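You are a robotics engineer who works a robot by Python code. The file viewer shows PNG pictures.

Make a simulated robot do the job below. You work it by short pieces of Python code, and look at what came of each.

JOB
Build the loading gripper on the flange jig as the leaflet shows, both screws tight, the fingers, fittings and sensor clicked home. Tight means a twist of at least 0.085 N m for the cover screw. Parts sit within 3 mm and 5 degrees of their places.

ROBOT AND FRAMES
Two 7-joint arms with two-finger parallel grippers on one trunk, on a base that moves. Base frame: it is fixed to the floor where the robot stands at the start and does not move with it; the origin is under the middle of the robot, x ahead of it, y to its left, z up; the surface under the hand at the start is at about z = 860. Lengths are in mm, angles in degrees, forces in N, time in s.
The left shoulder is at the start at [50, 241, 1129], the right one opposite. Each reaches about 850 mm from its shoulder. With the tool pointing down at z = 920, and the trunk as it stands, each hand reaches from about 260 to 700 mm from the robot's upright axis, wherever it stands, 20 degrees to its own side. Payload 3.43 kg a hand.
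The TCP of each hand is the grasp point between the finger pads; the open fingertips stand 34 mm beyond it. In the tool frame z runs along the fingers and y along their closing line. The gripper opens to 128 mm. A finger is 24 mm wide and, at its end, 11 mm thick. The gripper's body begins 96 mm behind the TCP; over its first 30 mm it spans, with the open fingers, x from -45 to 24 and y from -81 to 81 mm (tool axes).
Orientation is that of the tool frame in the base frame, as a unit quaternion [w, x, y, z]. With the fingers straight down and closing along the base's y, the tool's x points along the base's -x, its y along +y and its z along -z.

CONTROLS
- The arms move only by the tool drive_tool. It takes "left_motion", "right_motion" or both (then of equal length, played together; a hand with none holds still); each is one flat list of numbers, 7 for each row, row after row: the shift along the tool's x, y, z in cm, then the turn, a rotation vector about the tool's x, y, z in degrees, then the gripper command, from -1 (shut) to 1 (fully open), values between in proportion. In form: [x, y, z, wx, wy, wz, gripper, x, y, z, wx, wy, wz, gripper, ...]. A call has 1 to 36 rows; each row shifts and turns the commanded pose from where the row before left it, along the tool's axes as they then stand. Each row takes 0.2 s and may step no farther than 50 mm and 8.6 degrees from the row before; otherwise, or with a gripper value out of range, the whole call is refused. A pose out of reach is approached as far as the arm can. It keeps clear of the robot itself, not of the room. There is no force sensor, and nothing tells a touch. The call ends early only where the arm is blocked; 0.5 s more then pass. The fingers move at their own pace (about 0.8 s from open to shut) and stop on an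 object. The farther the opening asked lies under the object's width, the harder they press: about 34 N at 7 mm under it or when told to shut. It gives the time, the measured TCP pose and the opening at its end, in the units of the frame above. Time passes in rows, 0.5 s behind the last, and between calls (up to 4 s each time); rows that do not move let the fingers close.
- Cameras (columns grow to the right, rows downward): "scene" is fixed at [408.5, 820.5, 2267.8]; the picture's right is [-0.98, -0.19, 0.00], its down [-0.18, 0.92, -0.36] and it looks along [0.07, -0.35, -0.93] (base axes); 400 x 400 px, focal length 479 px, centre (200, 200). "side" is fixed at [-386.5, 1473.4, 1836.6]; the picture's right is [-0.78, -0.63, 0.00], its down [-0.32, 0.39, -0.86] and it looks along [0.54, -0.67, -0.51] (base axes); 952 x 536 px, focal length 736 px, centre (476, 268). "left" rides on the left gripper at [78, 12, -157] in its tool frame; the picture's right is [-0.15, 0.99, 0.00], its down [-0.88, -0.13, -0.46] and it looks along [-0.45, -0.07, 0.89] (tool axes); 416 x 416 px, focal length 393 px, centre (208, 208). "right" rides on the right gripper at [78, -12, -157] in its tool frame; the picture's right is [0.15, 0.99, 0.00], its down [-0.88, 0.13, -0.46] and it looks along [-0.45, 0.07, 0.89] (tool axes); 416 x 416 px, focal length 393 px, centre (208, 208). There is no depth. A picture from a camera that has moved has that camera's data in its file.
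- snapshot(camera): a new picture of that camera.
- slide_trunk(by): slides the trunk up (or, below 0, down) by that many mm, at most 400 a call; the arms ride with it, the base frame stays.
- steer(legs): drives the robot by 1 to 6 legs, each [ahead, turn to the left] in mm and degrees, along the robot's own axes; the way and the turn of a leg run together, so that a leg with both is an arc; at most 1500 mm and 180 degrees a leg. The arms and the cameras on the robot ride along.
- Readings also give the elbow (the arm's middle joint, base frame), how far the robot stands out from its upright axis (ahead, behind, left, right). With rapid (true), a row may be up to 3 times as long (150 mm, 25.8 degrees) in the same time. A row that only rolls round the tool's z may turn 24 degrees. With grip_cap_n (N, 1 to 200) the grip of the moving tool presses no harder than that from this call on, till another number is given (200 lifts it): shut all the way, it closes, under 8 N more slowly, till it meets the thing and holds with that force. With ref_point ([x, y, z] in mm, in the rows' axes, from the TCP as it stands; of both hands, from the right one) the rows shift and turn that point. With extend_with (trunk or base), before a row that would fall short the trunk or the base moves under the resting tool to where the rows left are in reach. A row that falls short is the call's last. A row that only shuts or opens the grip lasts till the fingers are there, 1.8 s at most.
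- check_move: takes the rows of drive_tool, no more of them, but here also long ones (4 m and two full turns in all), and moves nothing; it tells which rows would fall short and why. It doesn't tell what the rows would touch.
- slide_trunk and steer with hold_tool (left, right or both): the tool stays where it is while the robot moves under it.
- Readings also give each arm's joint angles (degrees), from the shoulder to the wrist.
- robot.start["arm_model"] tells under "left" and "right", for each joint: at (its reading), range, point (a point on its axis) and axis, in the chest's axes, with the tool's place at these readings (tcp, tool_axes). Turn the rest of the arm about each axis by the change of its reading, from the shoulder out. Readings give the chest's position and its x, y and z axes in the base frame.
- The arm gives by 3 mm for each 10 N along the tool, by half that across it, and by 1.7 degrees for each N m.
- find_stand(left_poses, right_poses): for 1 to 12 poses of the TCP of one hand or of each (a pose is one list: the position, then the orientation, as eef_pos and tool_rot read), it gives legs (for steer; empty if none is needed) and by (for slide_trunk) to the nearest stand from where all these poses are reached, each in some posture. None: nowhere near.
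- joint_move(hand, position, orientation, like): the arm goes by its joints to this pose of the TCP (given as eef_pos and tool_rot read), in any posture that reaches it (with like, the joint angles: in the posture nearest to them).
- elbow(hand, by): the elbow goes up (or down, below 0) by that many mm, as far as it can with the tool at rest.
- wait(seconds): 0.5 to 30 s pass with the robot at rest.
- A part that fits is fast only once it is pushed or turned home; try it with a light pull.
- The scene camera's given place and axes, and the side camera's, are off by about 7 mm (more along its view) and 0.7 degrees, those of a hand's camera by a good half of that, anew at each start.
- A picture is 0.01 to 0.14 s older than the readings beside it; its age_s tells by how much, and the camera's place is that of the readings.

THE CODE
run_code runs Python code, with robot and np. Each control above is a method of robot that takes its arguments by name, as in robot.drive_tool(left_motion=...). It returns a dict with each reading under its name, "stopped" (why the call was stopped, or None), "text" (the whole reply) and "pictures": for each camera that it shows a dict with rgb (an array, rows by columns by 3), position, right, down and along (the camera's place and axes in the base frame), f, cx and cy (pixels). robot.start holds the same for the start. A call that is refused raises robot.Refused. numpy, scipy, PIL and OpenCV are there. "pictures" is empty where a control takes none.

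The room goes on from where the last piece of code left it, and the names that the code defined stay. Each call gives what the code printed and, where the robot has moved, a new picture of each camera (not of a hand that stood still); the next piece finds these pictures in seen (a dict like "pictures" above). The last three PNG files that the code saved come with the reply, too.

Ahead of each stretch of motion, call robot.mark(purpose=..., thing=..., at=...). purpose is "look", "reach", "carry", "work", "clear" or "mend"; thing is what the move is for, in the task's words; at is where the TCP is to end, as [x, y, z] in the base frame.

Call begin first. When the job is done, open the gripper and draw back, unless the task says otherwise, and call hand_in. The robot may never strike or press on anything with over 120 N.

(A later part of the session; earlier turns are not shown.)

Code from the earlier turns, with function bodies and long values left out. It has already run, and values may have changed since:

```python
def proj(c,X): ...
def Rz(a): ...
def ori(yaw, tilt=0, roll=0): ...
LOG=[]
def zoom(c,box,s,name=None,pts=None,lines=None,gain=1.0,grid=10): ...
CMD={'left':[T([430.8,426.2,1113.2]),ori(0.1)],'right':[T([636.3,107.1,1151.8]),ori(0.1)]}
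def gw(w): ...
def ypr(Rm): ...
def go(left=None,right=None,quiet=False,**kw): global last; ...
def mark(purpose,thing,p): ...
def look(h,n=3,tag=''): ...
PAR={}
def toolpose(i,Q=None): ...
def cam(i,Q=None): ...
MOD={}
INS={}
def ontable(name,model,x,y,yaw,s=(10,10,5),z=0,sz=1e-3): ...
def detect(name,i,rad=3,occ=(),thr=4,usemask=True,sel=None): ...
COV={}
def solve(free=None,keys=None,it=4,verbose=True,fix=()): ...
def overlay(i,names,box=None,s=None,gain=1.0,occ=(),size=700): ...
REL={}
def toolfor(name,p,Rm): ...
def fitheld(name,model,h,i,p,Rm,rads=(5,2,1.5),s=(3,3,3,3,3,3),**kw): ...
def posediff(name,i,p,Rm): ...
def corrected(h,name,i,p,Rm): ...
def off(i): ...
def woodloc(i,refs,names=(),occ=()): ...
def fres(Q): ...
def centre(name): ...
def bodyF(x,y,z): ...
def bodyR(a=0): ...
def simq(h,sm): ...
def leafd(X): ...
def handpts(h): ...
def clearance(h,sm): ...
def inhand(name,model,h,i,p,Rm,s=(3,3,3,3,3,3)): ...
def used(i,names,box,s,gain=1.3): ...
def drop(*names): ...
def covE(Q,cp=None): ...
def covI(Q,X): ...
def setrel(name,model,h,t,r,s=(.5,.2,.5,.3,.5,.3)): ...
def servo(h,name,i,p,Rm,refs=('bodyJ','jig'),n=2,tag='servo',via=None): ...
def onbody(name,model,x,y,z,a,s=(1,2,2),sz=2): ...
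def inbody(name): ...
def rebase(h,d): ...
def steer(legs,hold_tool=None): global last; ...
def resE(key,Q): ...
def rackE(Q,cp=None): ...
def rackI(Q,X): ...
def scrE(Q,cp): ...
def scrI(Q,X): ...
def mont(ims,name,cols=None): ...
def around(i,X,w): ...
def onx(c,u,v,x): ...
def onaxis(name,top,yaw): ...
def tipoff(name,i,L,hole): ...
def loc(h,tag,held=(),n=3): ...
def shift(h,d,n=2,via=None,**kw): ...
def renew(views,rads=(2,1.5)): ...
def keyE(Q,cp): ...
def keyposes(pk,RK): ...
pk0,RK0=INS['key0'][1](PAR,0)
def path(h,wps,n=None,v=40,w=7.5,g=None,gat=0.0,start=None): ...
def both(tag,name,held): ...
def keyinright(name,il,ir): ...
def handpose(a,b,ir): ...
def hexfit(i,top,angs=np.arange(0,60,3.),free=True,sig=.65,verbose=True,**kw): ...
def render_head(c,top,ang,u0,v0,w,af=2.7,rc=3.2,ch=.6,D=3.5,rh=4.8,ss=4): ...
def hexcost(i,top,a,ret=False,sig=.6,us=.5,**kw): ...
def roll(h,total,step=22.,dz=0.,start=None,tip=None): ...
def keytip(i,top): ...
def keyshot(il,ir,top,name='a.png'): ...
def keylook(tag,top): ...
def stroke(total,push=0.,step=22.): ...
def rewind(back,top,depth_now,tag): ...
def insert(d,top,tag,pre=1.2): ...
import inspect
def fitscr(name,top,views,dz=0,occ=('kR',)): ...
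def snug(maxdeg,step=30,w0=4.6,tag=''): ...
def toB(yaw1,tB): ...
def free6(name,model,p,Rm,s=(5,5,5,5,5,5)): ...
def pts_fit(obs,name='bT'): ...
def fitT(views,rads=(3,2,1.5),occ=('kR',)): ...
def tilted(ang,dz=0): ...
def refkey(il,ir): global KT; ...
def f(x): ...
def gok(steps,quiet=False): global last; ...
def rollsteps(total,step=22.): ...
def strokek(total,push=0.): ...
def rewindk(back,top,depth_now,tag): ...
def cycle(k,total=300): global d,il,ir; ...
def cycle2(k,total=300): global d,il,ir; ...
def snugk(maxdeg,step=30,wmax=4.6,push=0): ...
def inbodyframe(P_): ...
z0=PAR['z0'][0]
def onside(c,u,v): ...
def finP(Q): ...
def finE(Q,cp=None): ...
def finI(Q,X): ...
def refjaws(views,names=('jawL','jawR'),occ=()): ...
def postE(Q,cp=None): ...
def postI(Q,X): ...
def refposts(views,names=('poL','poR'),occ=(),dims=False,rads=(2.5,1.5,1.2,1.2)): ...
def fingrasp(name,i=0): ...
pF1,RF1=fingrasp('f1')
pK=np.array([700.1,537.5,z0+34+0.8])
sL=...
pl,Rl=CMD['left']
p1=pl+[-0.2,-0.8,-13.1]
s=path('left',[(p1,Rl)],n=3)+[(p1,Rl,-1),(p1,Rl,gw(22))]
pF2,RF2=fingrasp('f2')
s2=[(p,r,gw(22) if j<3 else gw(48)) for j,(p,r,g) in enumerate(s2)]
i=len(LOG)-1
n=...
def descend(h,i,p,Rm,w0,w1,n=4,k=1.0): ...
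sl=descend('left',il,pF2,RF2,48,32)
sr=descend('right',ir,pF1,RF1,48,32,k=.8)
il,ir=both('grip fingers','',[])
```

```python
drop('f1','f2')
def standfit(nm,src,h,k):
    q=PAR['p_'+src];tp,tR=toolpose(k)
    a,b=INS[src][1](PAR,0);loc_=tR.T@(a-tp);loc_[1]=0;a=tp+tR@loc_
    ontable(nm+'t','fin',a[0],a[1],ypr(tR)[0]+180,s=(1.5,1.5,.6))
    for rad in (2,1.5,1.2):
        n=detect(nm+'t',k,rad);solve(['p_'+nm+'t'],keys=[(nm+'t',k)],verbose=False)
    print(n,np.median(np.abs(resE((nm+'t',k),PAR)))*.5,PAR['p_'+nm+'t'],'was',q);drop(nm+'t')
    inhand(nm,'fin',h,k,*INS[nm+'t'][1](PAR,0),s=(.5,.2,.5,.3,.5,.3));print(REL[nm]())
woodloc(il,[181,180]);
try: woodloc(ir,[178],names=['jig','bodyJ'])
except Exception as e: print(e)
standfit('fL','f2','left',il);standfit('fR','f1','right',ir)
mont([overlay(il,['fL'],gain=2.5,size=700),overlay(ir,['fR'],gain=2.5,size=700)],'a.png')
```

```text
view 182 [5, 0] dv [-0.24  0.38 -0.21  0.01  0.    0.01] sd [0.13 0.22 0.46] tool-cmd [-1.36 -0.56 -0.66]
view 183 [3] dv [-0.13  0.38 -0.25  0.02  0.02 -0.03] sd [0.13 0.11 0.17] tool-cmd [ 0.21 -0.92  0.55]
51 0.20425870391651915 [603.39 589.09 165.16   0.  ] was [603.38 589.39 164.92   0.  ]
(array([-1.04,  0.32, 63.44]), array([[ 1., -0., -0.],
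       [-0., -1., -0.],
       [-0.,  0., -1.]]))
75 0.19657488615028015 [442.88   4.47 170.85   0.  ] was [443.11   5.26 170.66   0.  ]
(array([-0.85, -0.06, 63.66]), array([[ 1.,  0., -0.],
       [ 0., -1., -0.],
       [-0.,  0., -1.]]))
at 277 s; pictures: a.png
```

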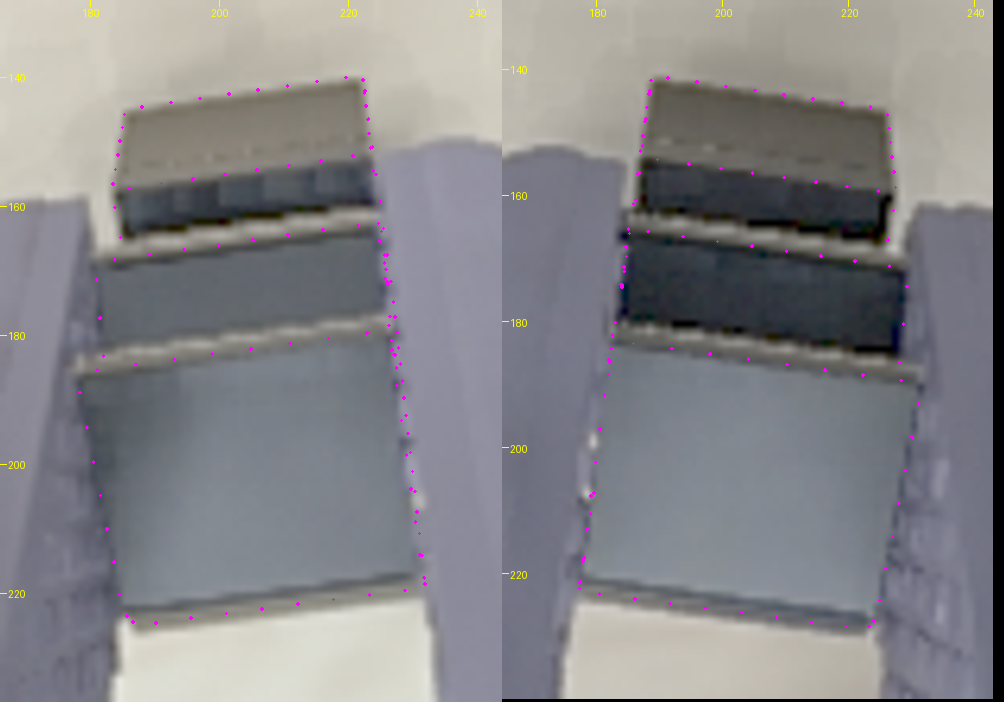

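```python
HP=17.07
def posttop(n): 
    a,b=INS[n][1](PAR,0);return a+[0,0,HP]
byaw=PAR['p_bodyJ'][2]
RfR=Rz(byaw+90+0.2)
pH,RH=toolfor('fR',posttop('poR')+[0,0,4],RfR);print(pH,ypr(RH))
pr,Rr=CMD['right']
s=path('right',[(pr+[0,0,22],Rr@Rz(3)),(np.array([465,9,1000.]),ori(-32)),(np.array([530,20,1034.]),ori(-68)),(pH+[-4,0,7],RH@Rz(-3)),(pH,RH)],v=36,w=8)
print([np.r_[p[0],p[1],p[2]-63.7].round(0).tolist() for p,r,g in s])
mark('carry','finger',pH-[0,0,19])
go(None,s)
ir=loc('right','hover fR',held=['fR'])
def refheld(nm,k,rads=(2,1.5)):
    t0=REL[nm]()[0].copy()
    for rad in rads:
        n=detect(nm,k,rad);solve(['h_'+nm],keys=[(nm,k)],verbose=False)
    print(nm,n,'res',round(np.median(np.abs(resE((nm,k),PAR)))*.5,2),'moved',REL[nm]()[0]-t0,PAR['h_'+nm][3:]);drop(nm)
refheld('fR',ir)
posediff('fR',ir,posttop('poR'),RfR)
mont([overlay(ir,['fR','poL','poR','covJ','bodyJ'],gain=1.8,size=1000,box=(90,20,330,260))],'a.png')
```

```text
[ 570.11   26.71 1022.46] [-89.12   0.2   -0.  ]
[[442.0, 6.0, 873.0], [443.0, 6.0, 895.0], [452.0, 7.0, 918.0], [463.0, 9.0, 934.0], [474.0, 10.0, 945.0], [486.0, 12.0, 954.0], [499.0, 15.0, 962.0], [512.0, 17.0, 967.0], [526.0, 19.0, 970.0], [541.0, 22.0, 970.0], [556.0, 25.0, 968.0], [566.0, 27.0, 966.0], [570.0, 27.0, 959.0]]
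t 279.6 chest [ 154.04   60.92 1132.8 ]
right pos [ 572.21   26.35 1023.1 ] ypr [-88.61   0.09   0.07] err [ 2.1  -0.36  0.64] rerr [ 0.11 -0.07  0.51] w 21.8 q [113.5, 18.8, -95.6, 95.6, -67.8, 90.2, -15.5] elb [ 479.02 -258.97 1248.6 ]
view 184 right hover fR
view 184 {'covJ': (101, 0.33), 'bodyJ': (112, 0.12), 'jig': (37, 0.11)} dv [-0.56 -0.77 -0.3  -0.01 -0.02 -0.06] sd [0.1  0.1  0.18] tool-cmd [ 0.81 -1.71  0.72]
fR 55 res 0.12 moved [-0.17  0.02  0.17] [ 0.05 -0.61  0.01]
fR offset [-1.73 -0.87  4.55] rot [-0.    0.47  0.44]
at 280 s; pictures: scene, right, side, a.png
```

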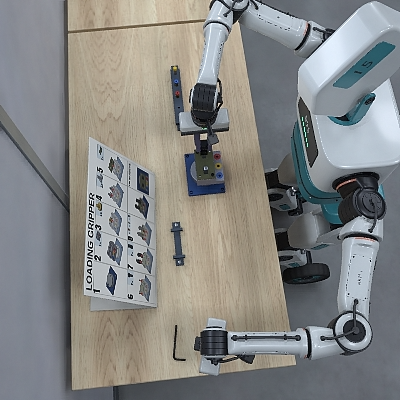

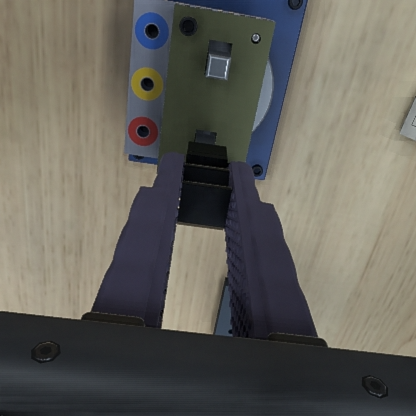

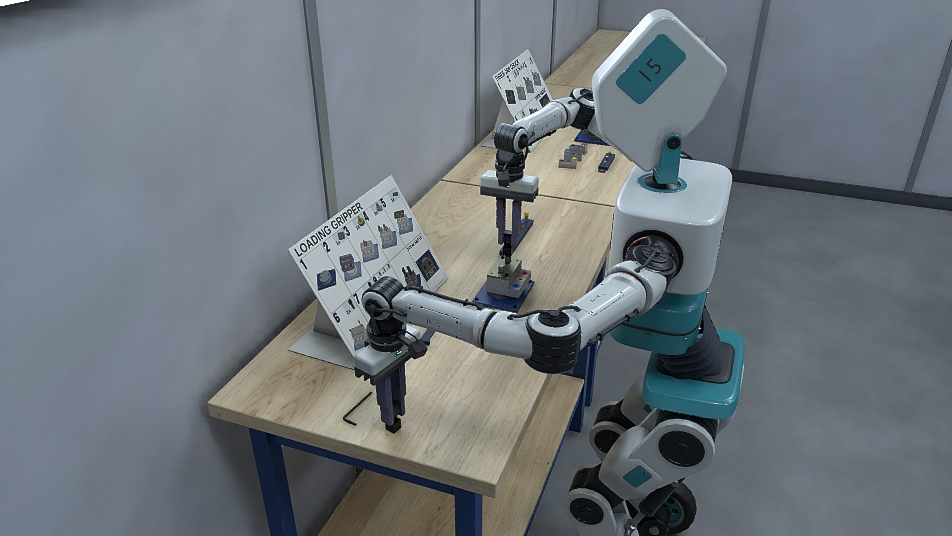

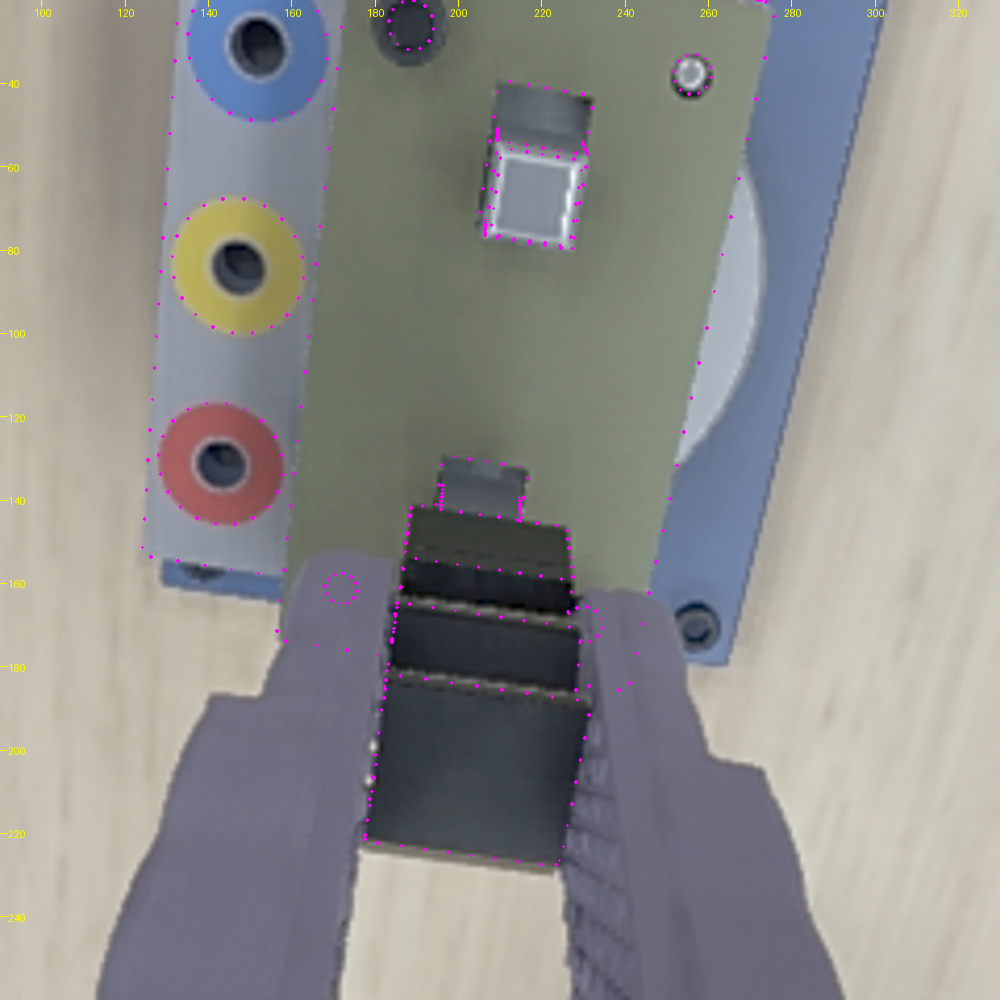

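```python
PAR['h_fR'][:]=0
p1,R1=corrected('right','fR',ir,posttop('poR')+[0,0,1.5],RfR)
go(None,path('right',[(p1,R1)],n=2))
ir=loc('right','hover fR2',held=['fR'])
a,b=posediff('fR',ir,posttop('poR'),RfR)
e=a-posttop('poR')
if np.hypot(*e[:2])<0.9:
    p1,R1=corrected('right','fR',ir,posttop('poR')+[0,0,-6],RfR)
    go(None,path('right',[(p1+[0,0,6.5],R1),(p1,R1)],n=4))
    ir=loc('right','in fR',held=['fR'])
    posediff('fR',ir,posttop('poR'),RfR)
mont([overlay(ir,['fR','poL','poR','covJ','bodyJ'],gain=1.8,size=900,box=(140,100,280,240))],'a.png')
```

```text
t 280.3 chest [ 154.14   60.89 1132.8 ]
right pos [ 570.2    28.33 1020.1 ] ypr [-89.27   0.14  -0.19] err [ 0.88 -0.1   0.86] rerr [0.2  0.14 0.3 ] w 21.8 q [113.2, 18.5, -95.8, 95.8, -67.9, 89.8, -14.5] elb [ 481.22 -257.23 1252.3 ]
view 185 right hover fR2
view 185 {'covJ': (98, 0.31), 'bodyJ': (123, 0.13), 'jig': (37, 0.13)} dv [-0.07 -0.47  0.33 -0.04 -0.05  0.03] sd [0.1  0.09 0.18] tool-cmd [ 0.54 -0.7   0.94]
fR offset [1.09 0.32 1.71] rot [ 0.07 -0.06 -0.08]
at 280 s; pictures: scene, right, side, a.png
```

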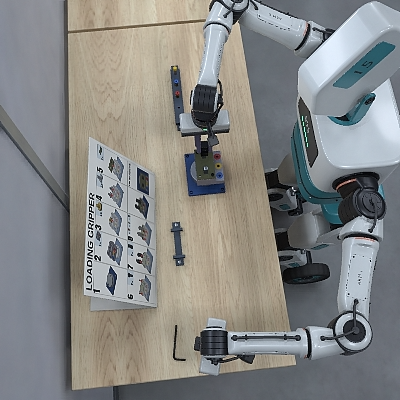

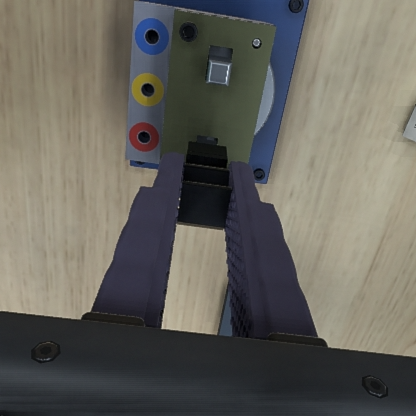

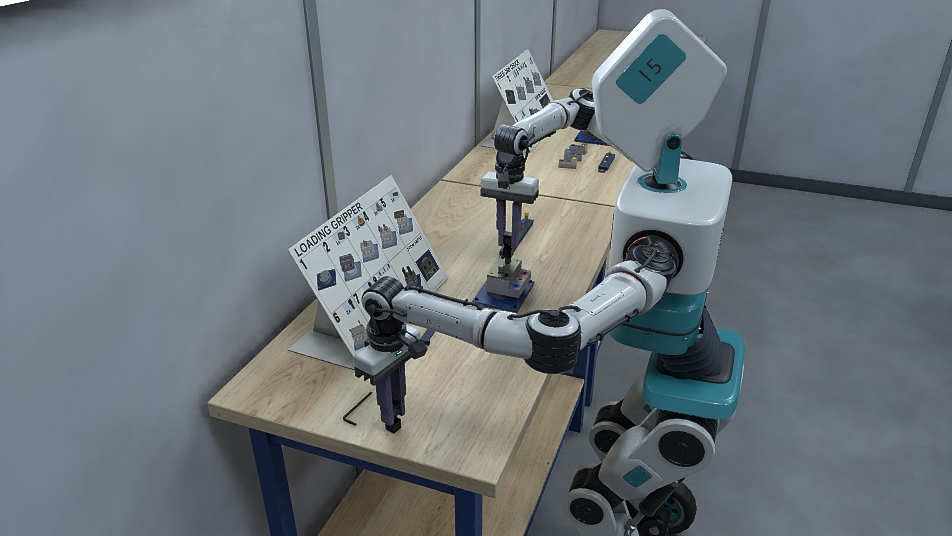

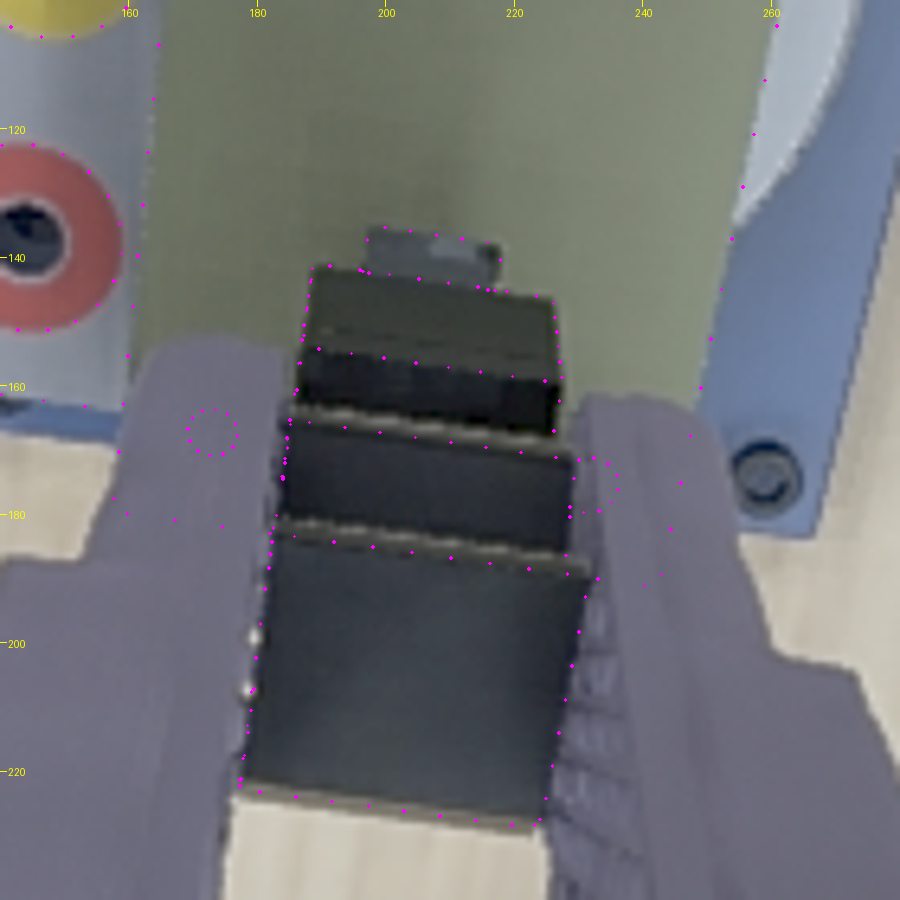

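```python
p1,R1=corrected('right','fR',ir,posttop('poR')+[0,0.25,-6],RfR)
go(None,[(p1+[0,0,7.2],R1,-1),(p1+[0,0,6],R1,-1),(p1+[0,0,3],R1,-1),(p1,R1,-1)])
ir=loc('right','in fR',held=['fR'])
posediff('fR',ir,posttop('poR'),RfR)
mont([overlay(ir,['fR','poL','poR','covJ','bodyJ'],gain=1.8,size=900,box=(140,100,280,240))],'a.png')
```

```text
t 281.5 chest [ 154.14   60.89 1132.8 ]
right pos [ 569.55   26.54 1011.8 ] ypr [-89.27   0.14  -0.19] err [-0.03 -1.12  0.28] rerr [0.26 0.21 0.22] w 21.8 q [112.5, 18.7, -96.2, 96.4, -68.7, 89.1, -14.3] elb [ 484.59 -259.21 1244.9 ]
view 186 right in fR
view 186 {'covJ': (96, 0.3), 'bodyJ': (120, 0.11), 'jig': (35, 0.09)} dv [ 0.09  0.38  1.06 -0.03 -0.04  0.04] sd [0.1  0.09 0.17] tool-cmd [ 0.07 -0.89  1.24]
fR offset [ 0.14  0.51 -5.71] rot [ 0.04 -0.08 -0.08]
at 281 s; pictures: scene, right, side, a.png
```

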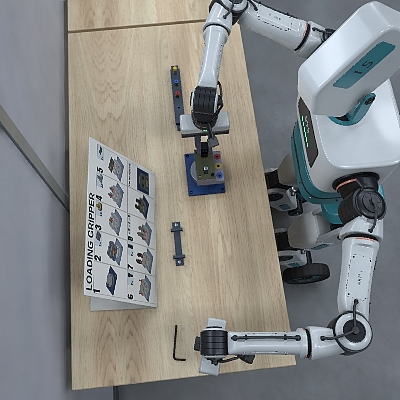

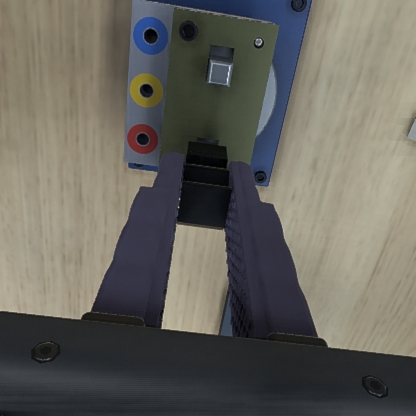

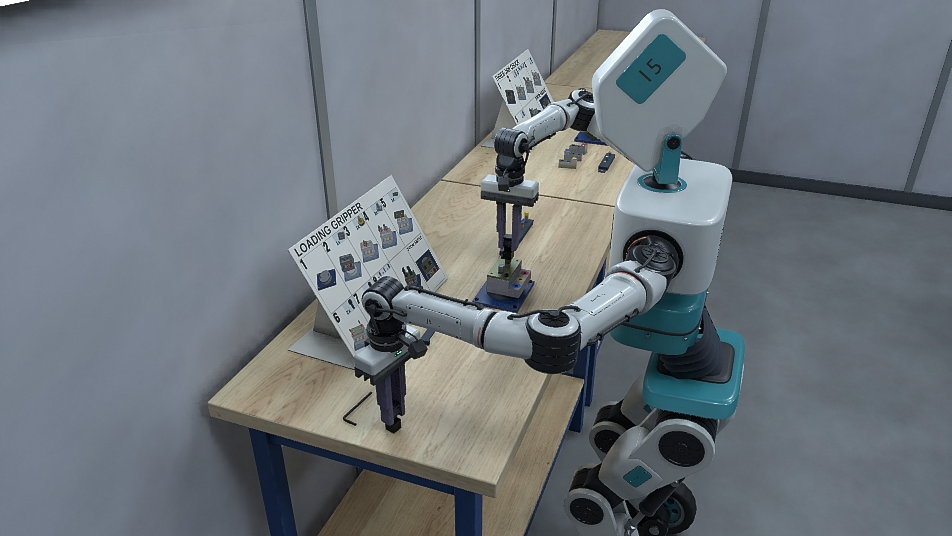

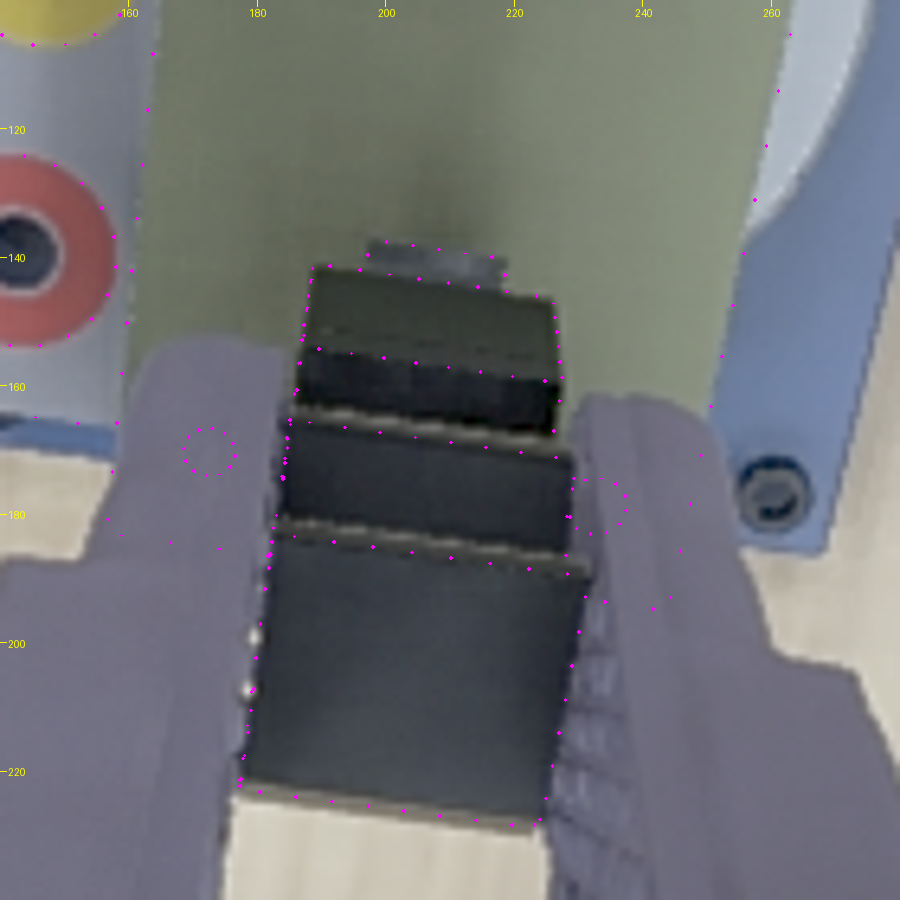

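```python
seatR=bodyF(0.1,-26.1,47.9+HP)
p1,R1=corrected('right','fR',ir,seatR+[0,0,-20],RfR)
mark('work','finger',p1)
go(None,[(p1+[0,0,12],R1,-1),(p1+[0,0,8],R1,-1),(p1+[0,0,4],R1,-1),(p1+[0,0,1.5],R1,-1),(p1,R1,-1)])
ir=loc('right','push fR',held=['fR'])
posediff('fR',ir,seatR,RfR)
mont([overlay(ir,['fR','poL','poR','covJ','bodyJ'],gain=1.8,size=900,box=(140,100,280,240))],'a.png')
```

```text
t 282.6 chest [ 153.03   61.03 1133.2 ]
right pos [ 569.97   28.61 1002.3 ] ypr [-89.27   0.16  -0.02] err [-0.01 -0.1   5.07] rerr [0.31 0.08 0.14] w 21.8 q [112.5, 18.5, -97.7, 96.7, -68.9, 87.5, -14.3] elb [ 482.23 -260.78 1246.  ]
view 187 right push fR
view 187 {'covJ': (88, 0.34), 'bodyJ': (123, 0.14), 'jig': (34, 0.07)} dv [ 0.18 -0.28  0.5  -0.02 -0.03 -0.04] sd [0.09 0.08 0.16] tool-cmd [-0.03 -1.09  5.45]
fR offset [ -0.13   0.13 -15.79] rot [ 0.02 -0.07 -0.08]
at 283 s; pictures: scene, right, side, a.png
```

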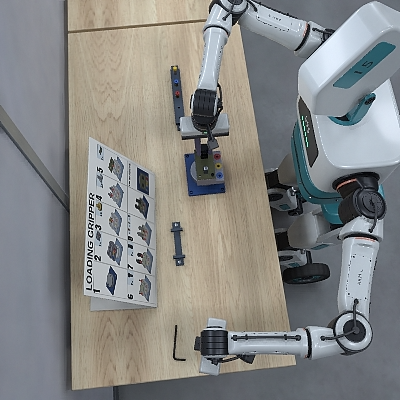

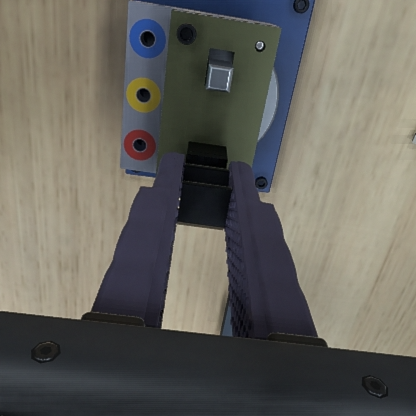

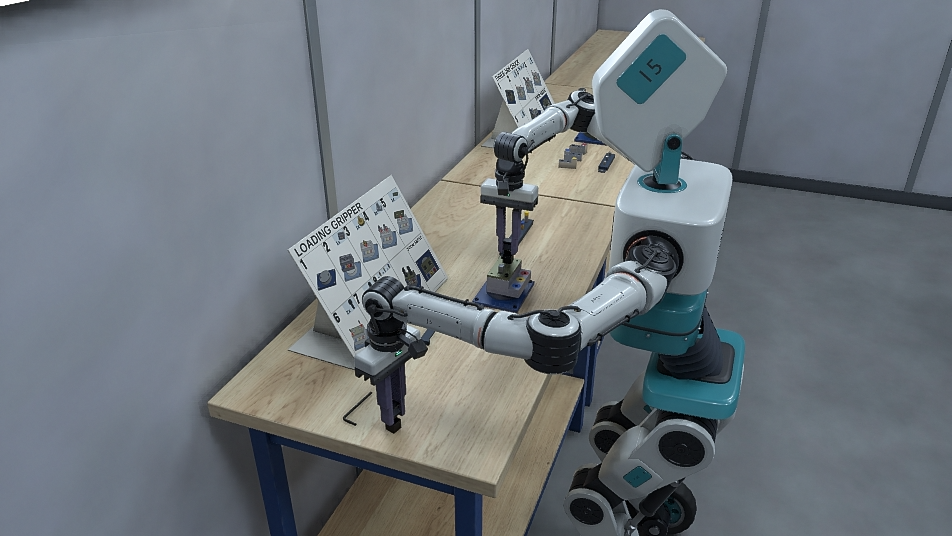

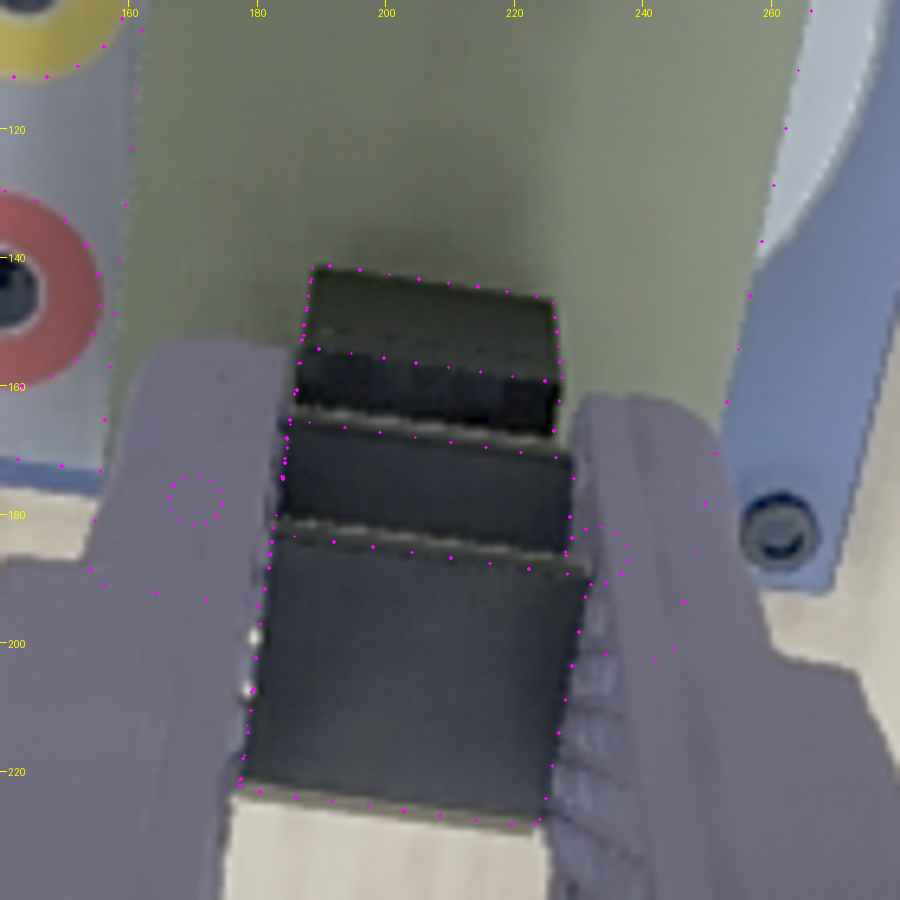

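```python
shift('right',[0,0,-5.5],n=3)
ir=loc('right','push fR2',held=['fR'])
posediff('fR',ir,seatR,RfR)
mont([overlay(k,['fR'],gain=2.2,size=700,box=(160,125,250,240)) for k in (ir-1,ir)],'a.png')
```

```text
t 283.4 chest [ 152.59   60.95 1133.3 ]
right pos [ 569.97   28.61 1002.3 ] ypr [-89.43   0.18   0.14] err [-0.01 -0.1  10.57] rerr [ 0.29 -0.08 -0.02] w 21.8 q [112.4, 18.5, -97.7, 96.7, -69.0, 87.5, -14.3] elb [ 482.23 -260.78 1246.  ]
view 188 right push fR2
view 188 {'covJ': (89, 0.32), 'bodyJ': (121, 0.11), 'jig': (35, 0.09)} dv [ 0.13 -0.29  0.4  -0.   -0.05 -0.02] sd [0.09 0.08 0.16] tool-cmd [-0.16 -1.12 10.87]
fR offset [ -0.14   0.09 -15.87] rot [-0.13 -0.07 -0.13]
at 283 s; pictures: scene, side, a.png
```

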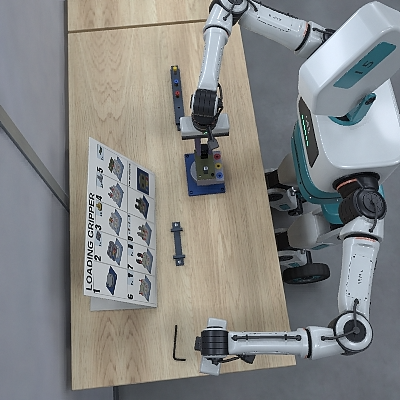

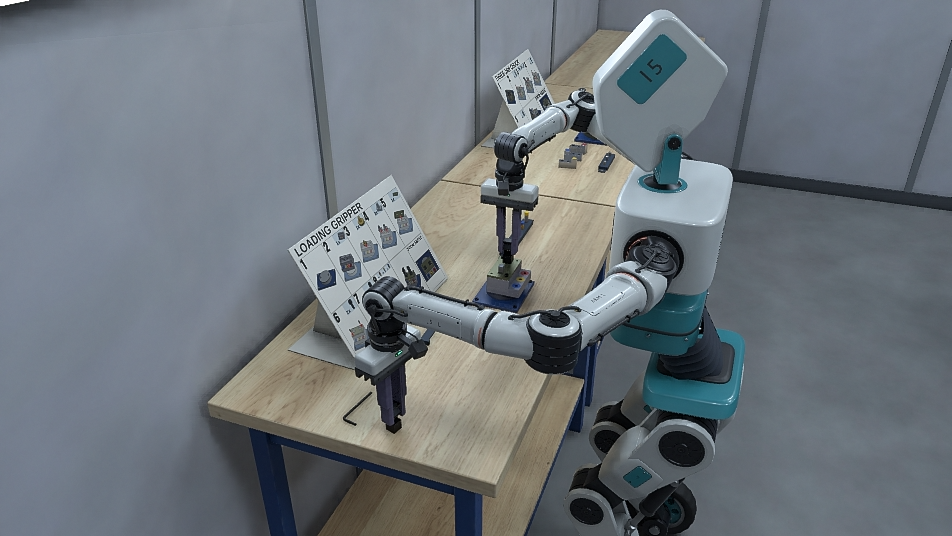

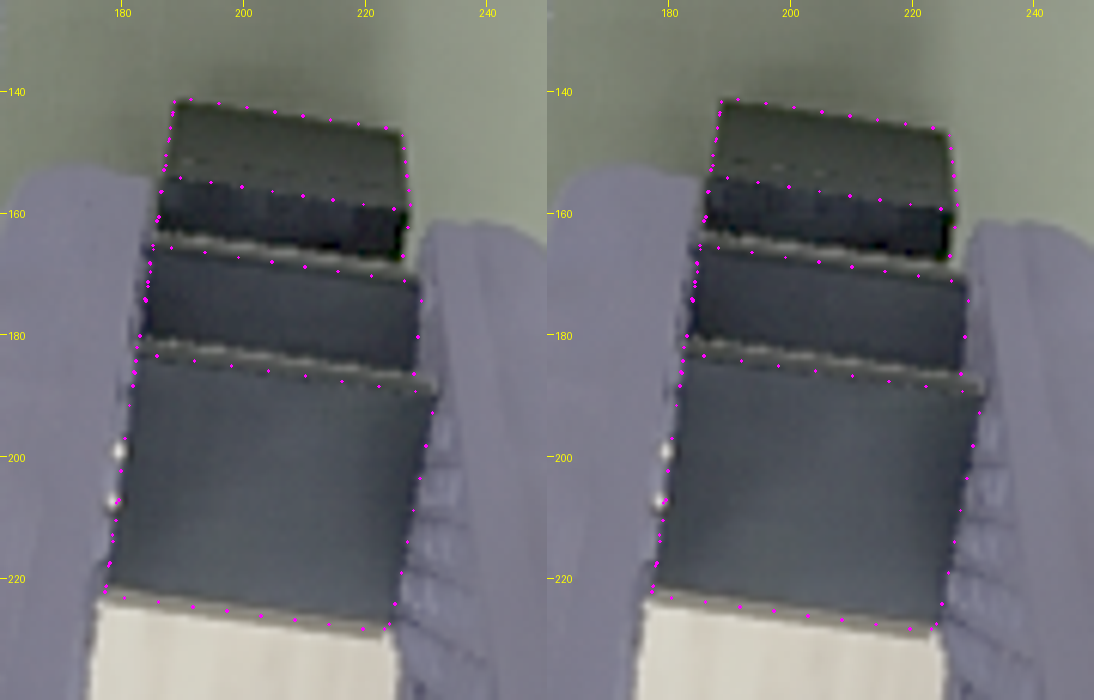

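```python
shift('right',[0,0,9.6],n=3)
pr,Rr=CMD['right']
go(None,[(pr,Rr,-1)]*2+[(pr+[0,0,2],Rr,-1),(pr+[0,0,4.5],Rr,-1)],grip_cap_n=1.5)
ir=loc('right','pull fR',held=['fR'])
posediff('fR',ir,seatR,RfR)
a=seatR+[0,0,-15.9];ontable('finR','fin',a[0],a[1],byaw+90.2,s=(1,1,1),z=a[2]-z0,sz=1e-3)
mont([overlay(ir,[n,'covJ'],gain=2.2,size=700,box=(160,125,250,240)) for n in ('fR','finR')],'a.png')
```

```text
t 284.2 chest [ 153.57   61.07 1132.8 ]
right pos [ 570.09   28.67 1002.3 ] ypr [-89.34   0.16  -0.02] err [ 0.12 -0.04  0.97] rerr [0.31 0.08 0.07] w 21.8 q [112.5, 18.5, -97.6, 96.8, -68.9, 87.6, -14.3] elb [ 483.93 -258.27 1243.9 ]
t 285.3 chest [ 153.8    61.84 1131.4 ]
right pos [ 570.95   28.73 1005.1 ] ypr [-89.34   0.25   0.04] err [ 0.97  0.01 -0.73] rerr [0.22 0.01 0.07] w 21.9 q [112.8, 18.5, -97.4, 96.7, -68.6, 87.9, -14.3] elb [ 480.54 -256.71 1245.2 ]
view 189 right pull fR
view 189 {'covJ': (93, 0.34), 'bodyJ': (120, 0.13), 'jig': (34, 0.07)} dv [-0.75 -0.22  0.08 -0.02 -0.02 -0.03] sd [0.09 0.08 0.16] tool-cmd [-0.13 -1.07 -0.5 ]
fR offset [ -0.22   0.14 -13.13] rot [-0.06  0.03 -0.07]
at 285 s; pictures: scene, right, side, a.png
```

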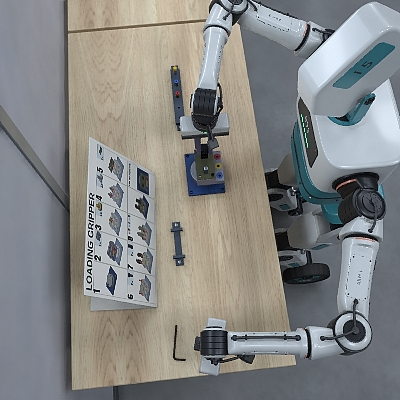

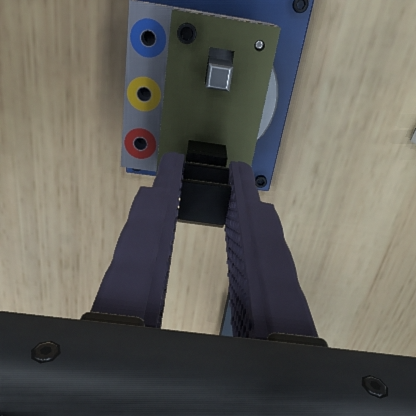

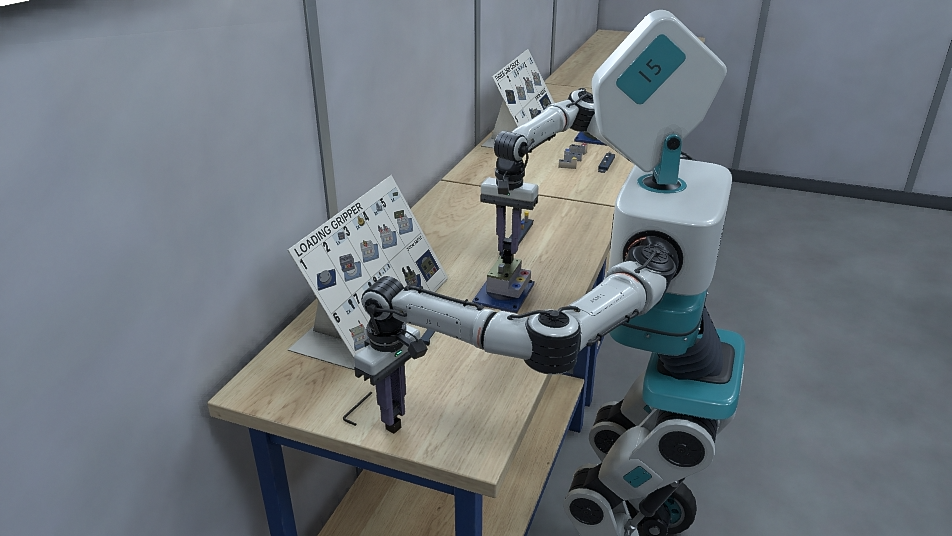

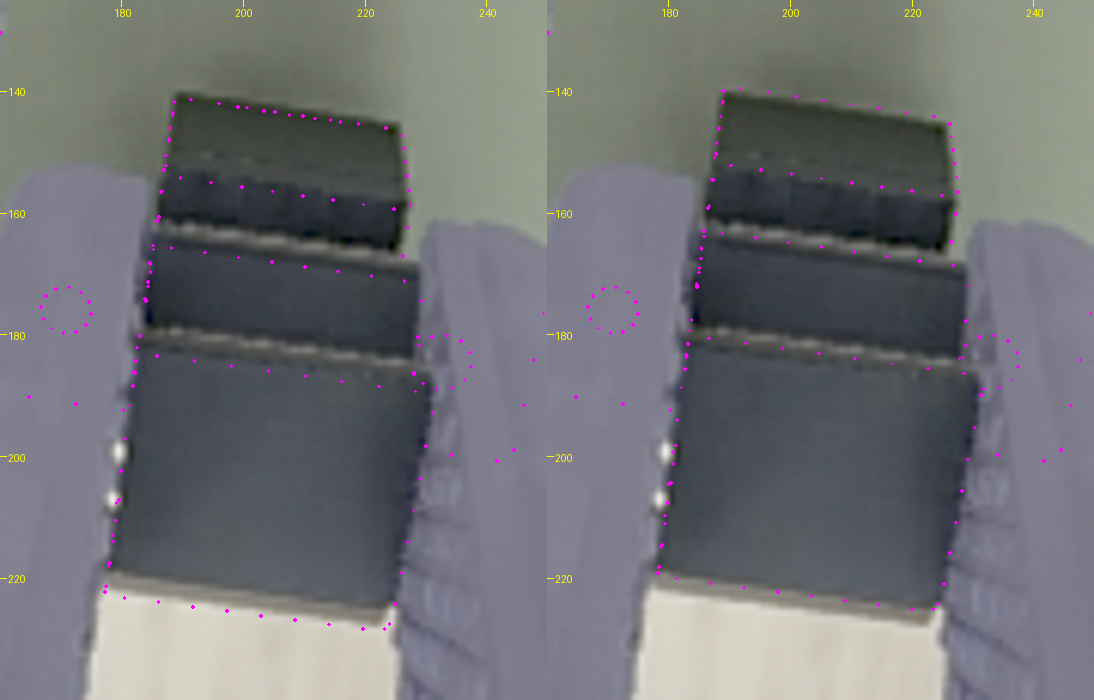

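```python
cf=np.array([635,-278,885.])
vs=[]
for k in range(len(LOG)):
    c=cam(k);u,v=proj(c,cf);z=(cf-c['position'])@c['along']
    if z>0 and 5<u<411 and 5<v<320 and z<520: vs.append((k,LOG[k]['hand'][0],int(u),int(v),int(z),int(np.degrees(np.arctan2(*(c['position']-cf)[1::-1]))),int(np.degrees(np.arcsin((c['position']-cf)[2]/np.linalg.norm(c['position']-cf))))))
print(vs)
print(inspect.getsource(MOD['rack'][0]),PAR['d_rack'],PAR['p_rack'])
mont([zoom(cam(k),(0,0,416,416),1.35,gain=1.3,grid=50) for k in (48,56,65)],'a.png')
mont([zoom(cam(174),(250,200,340,310),7,gain=1.2,grid=20),zoom(cam(9),(0,0,60,150),5.1,gain=1.2,grid=20)],'b.png')
```

```text
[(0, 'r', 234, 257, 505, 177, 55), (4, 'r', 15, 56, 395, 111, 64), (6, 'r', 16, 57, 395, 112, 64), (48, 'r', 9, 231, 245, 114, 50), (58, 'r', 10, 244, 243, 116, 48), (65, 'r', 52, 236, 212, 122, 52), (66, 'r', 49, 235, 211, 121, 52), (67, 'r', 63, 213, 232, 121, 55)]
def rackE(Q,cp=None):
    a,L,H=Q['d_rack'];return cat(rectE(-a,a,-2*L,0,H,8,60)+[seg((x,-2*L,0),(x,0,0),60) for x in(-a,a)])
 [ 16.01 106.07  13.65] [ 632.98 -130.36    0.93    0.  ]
at 285 s; pictures: a.png, b.png
```

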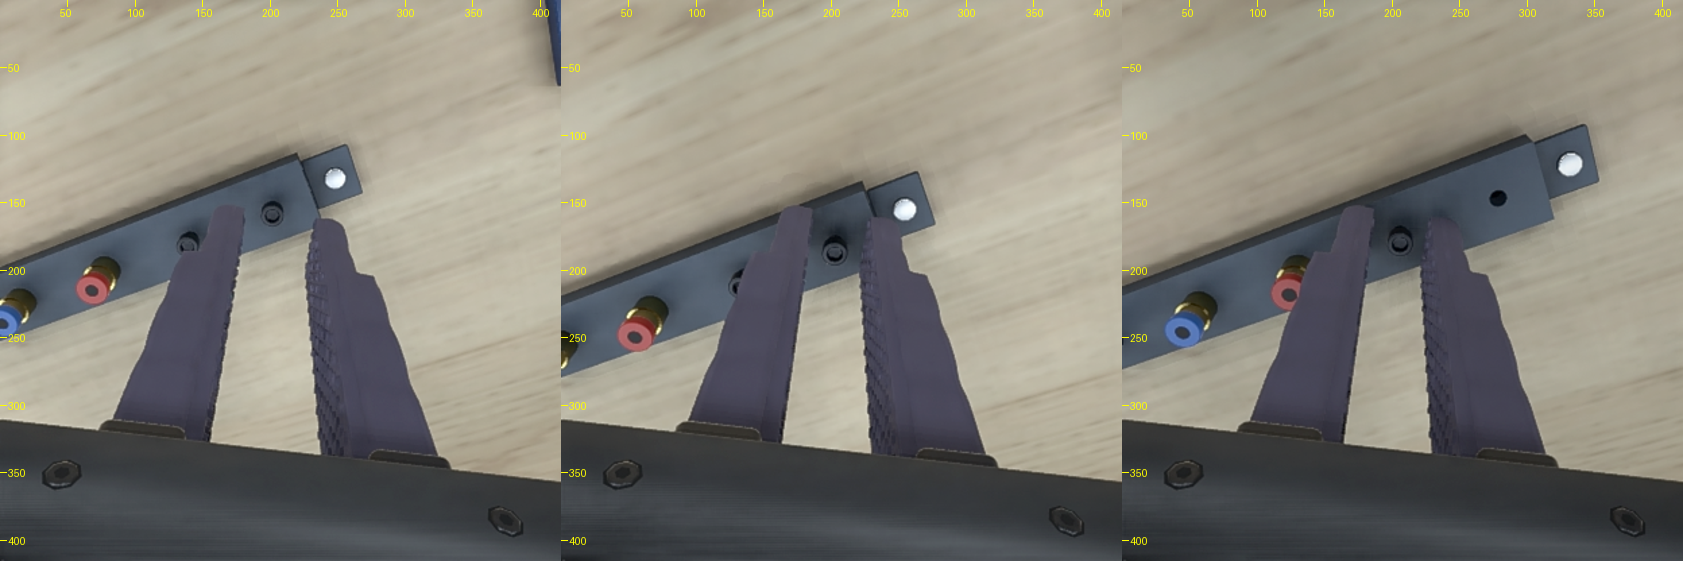

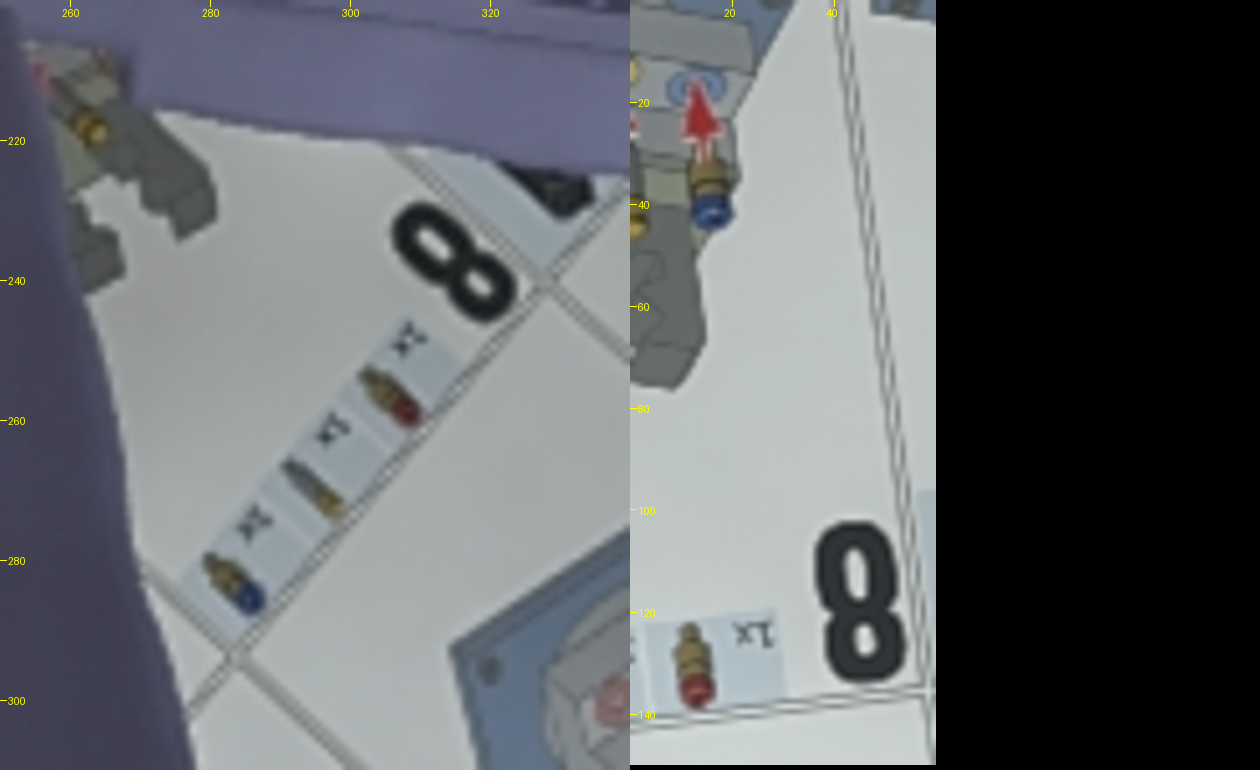

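```python
mont([zoom(cam(k),around(k,X,32),8.5,gain=1.8,grid=10) for k,X in ((56,[634,-232.4,884]),(65,[634.9,-278.6,884]),(0,[635,-300,884]))],'a.png')
mont([zoom(cam(k),around(k,X,32),8.5,gain=1.8,grid=10) for k,X in ((48,[634,-232.4,884]),(67,[634.9,-278.6,884]))]+[zoom(cam(189),around(189,bodyF(-42,0,21.8),32),8.5,gain=1.5,grid=10)],'b.png')
```

```text
at 285 s; pictures: a.png, b.png
```

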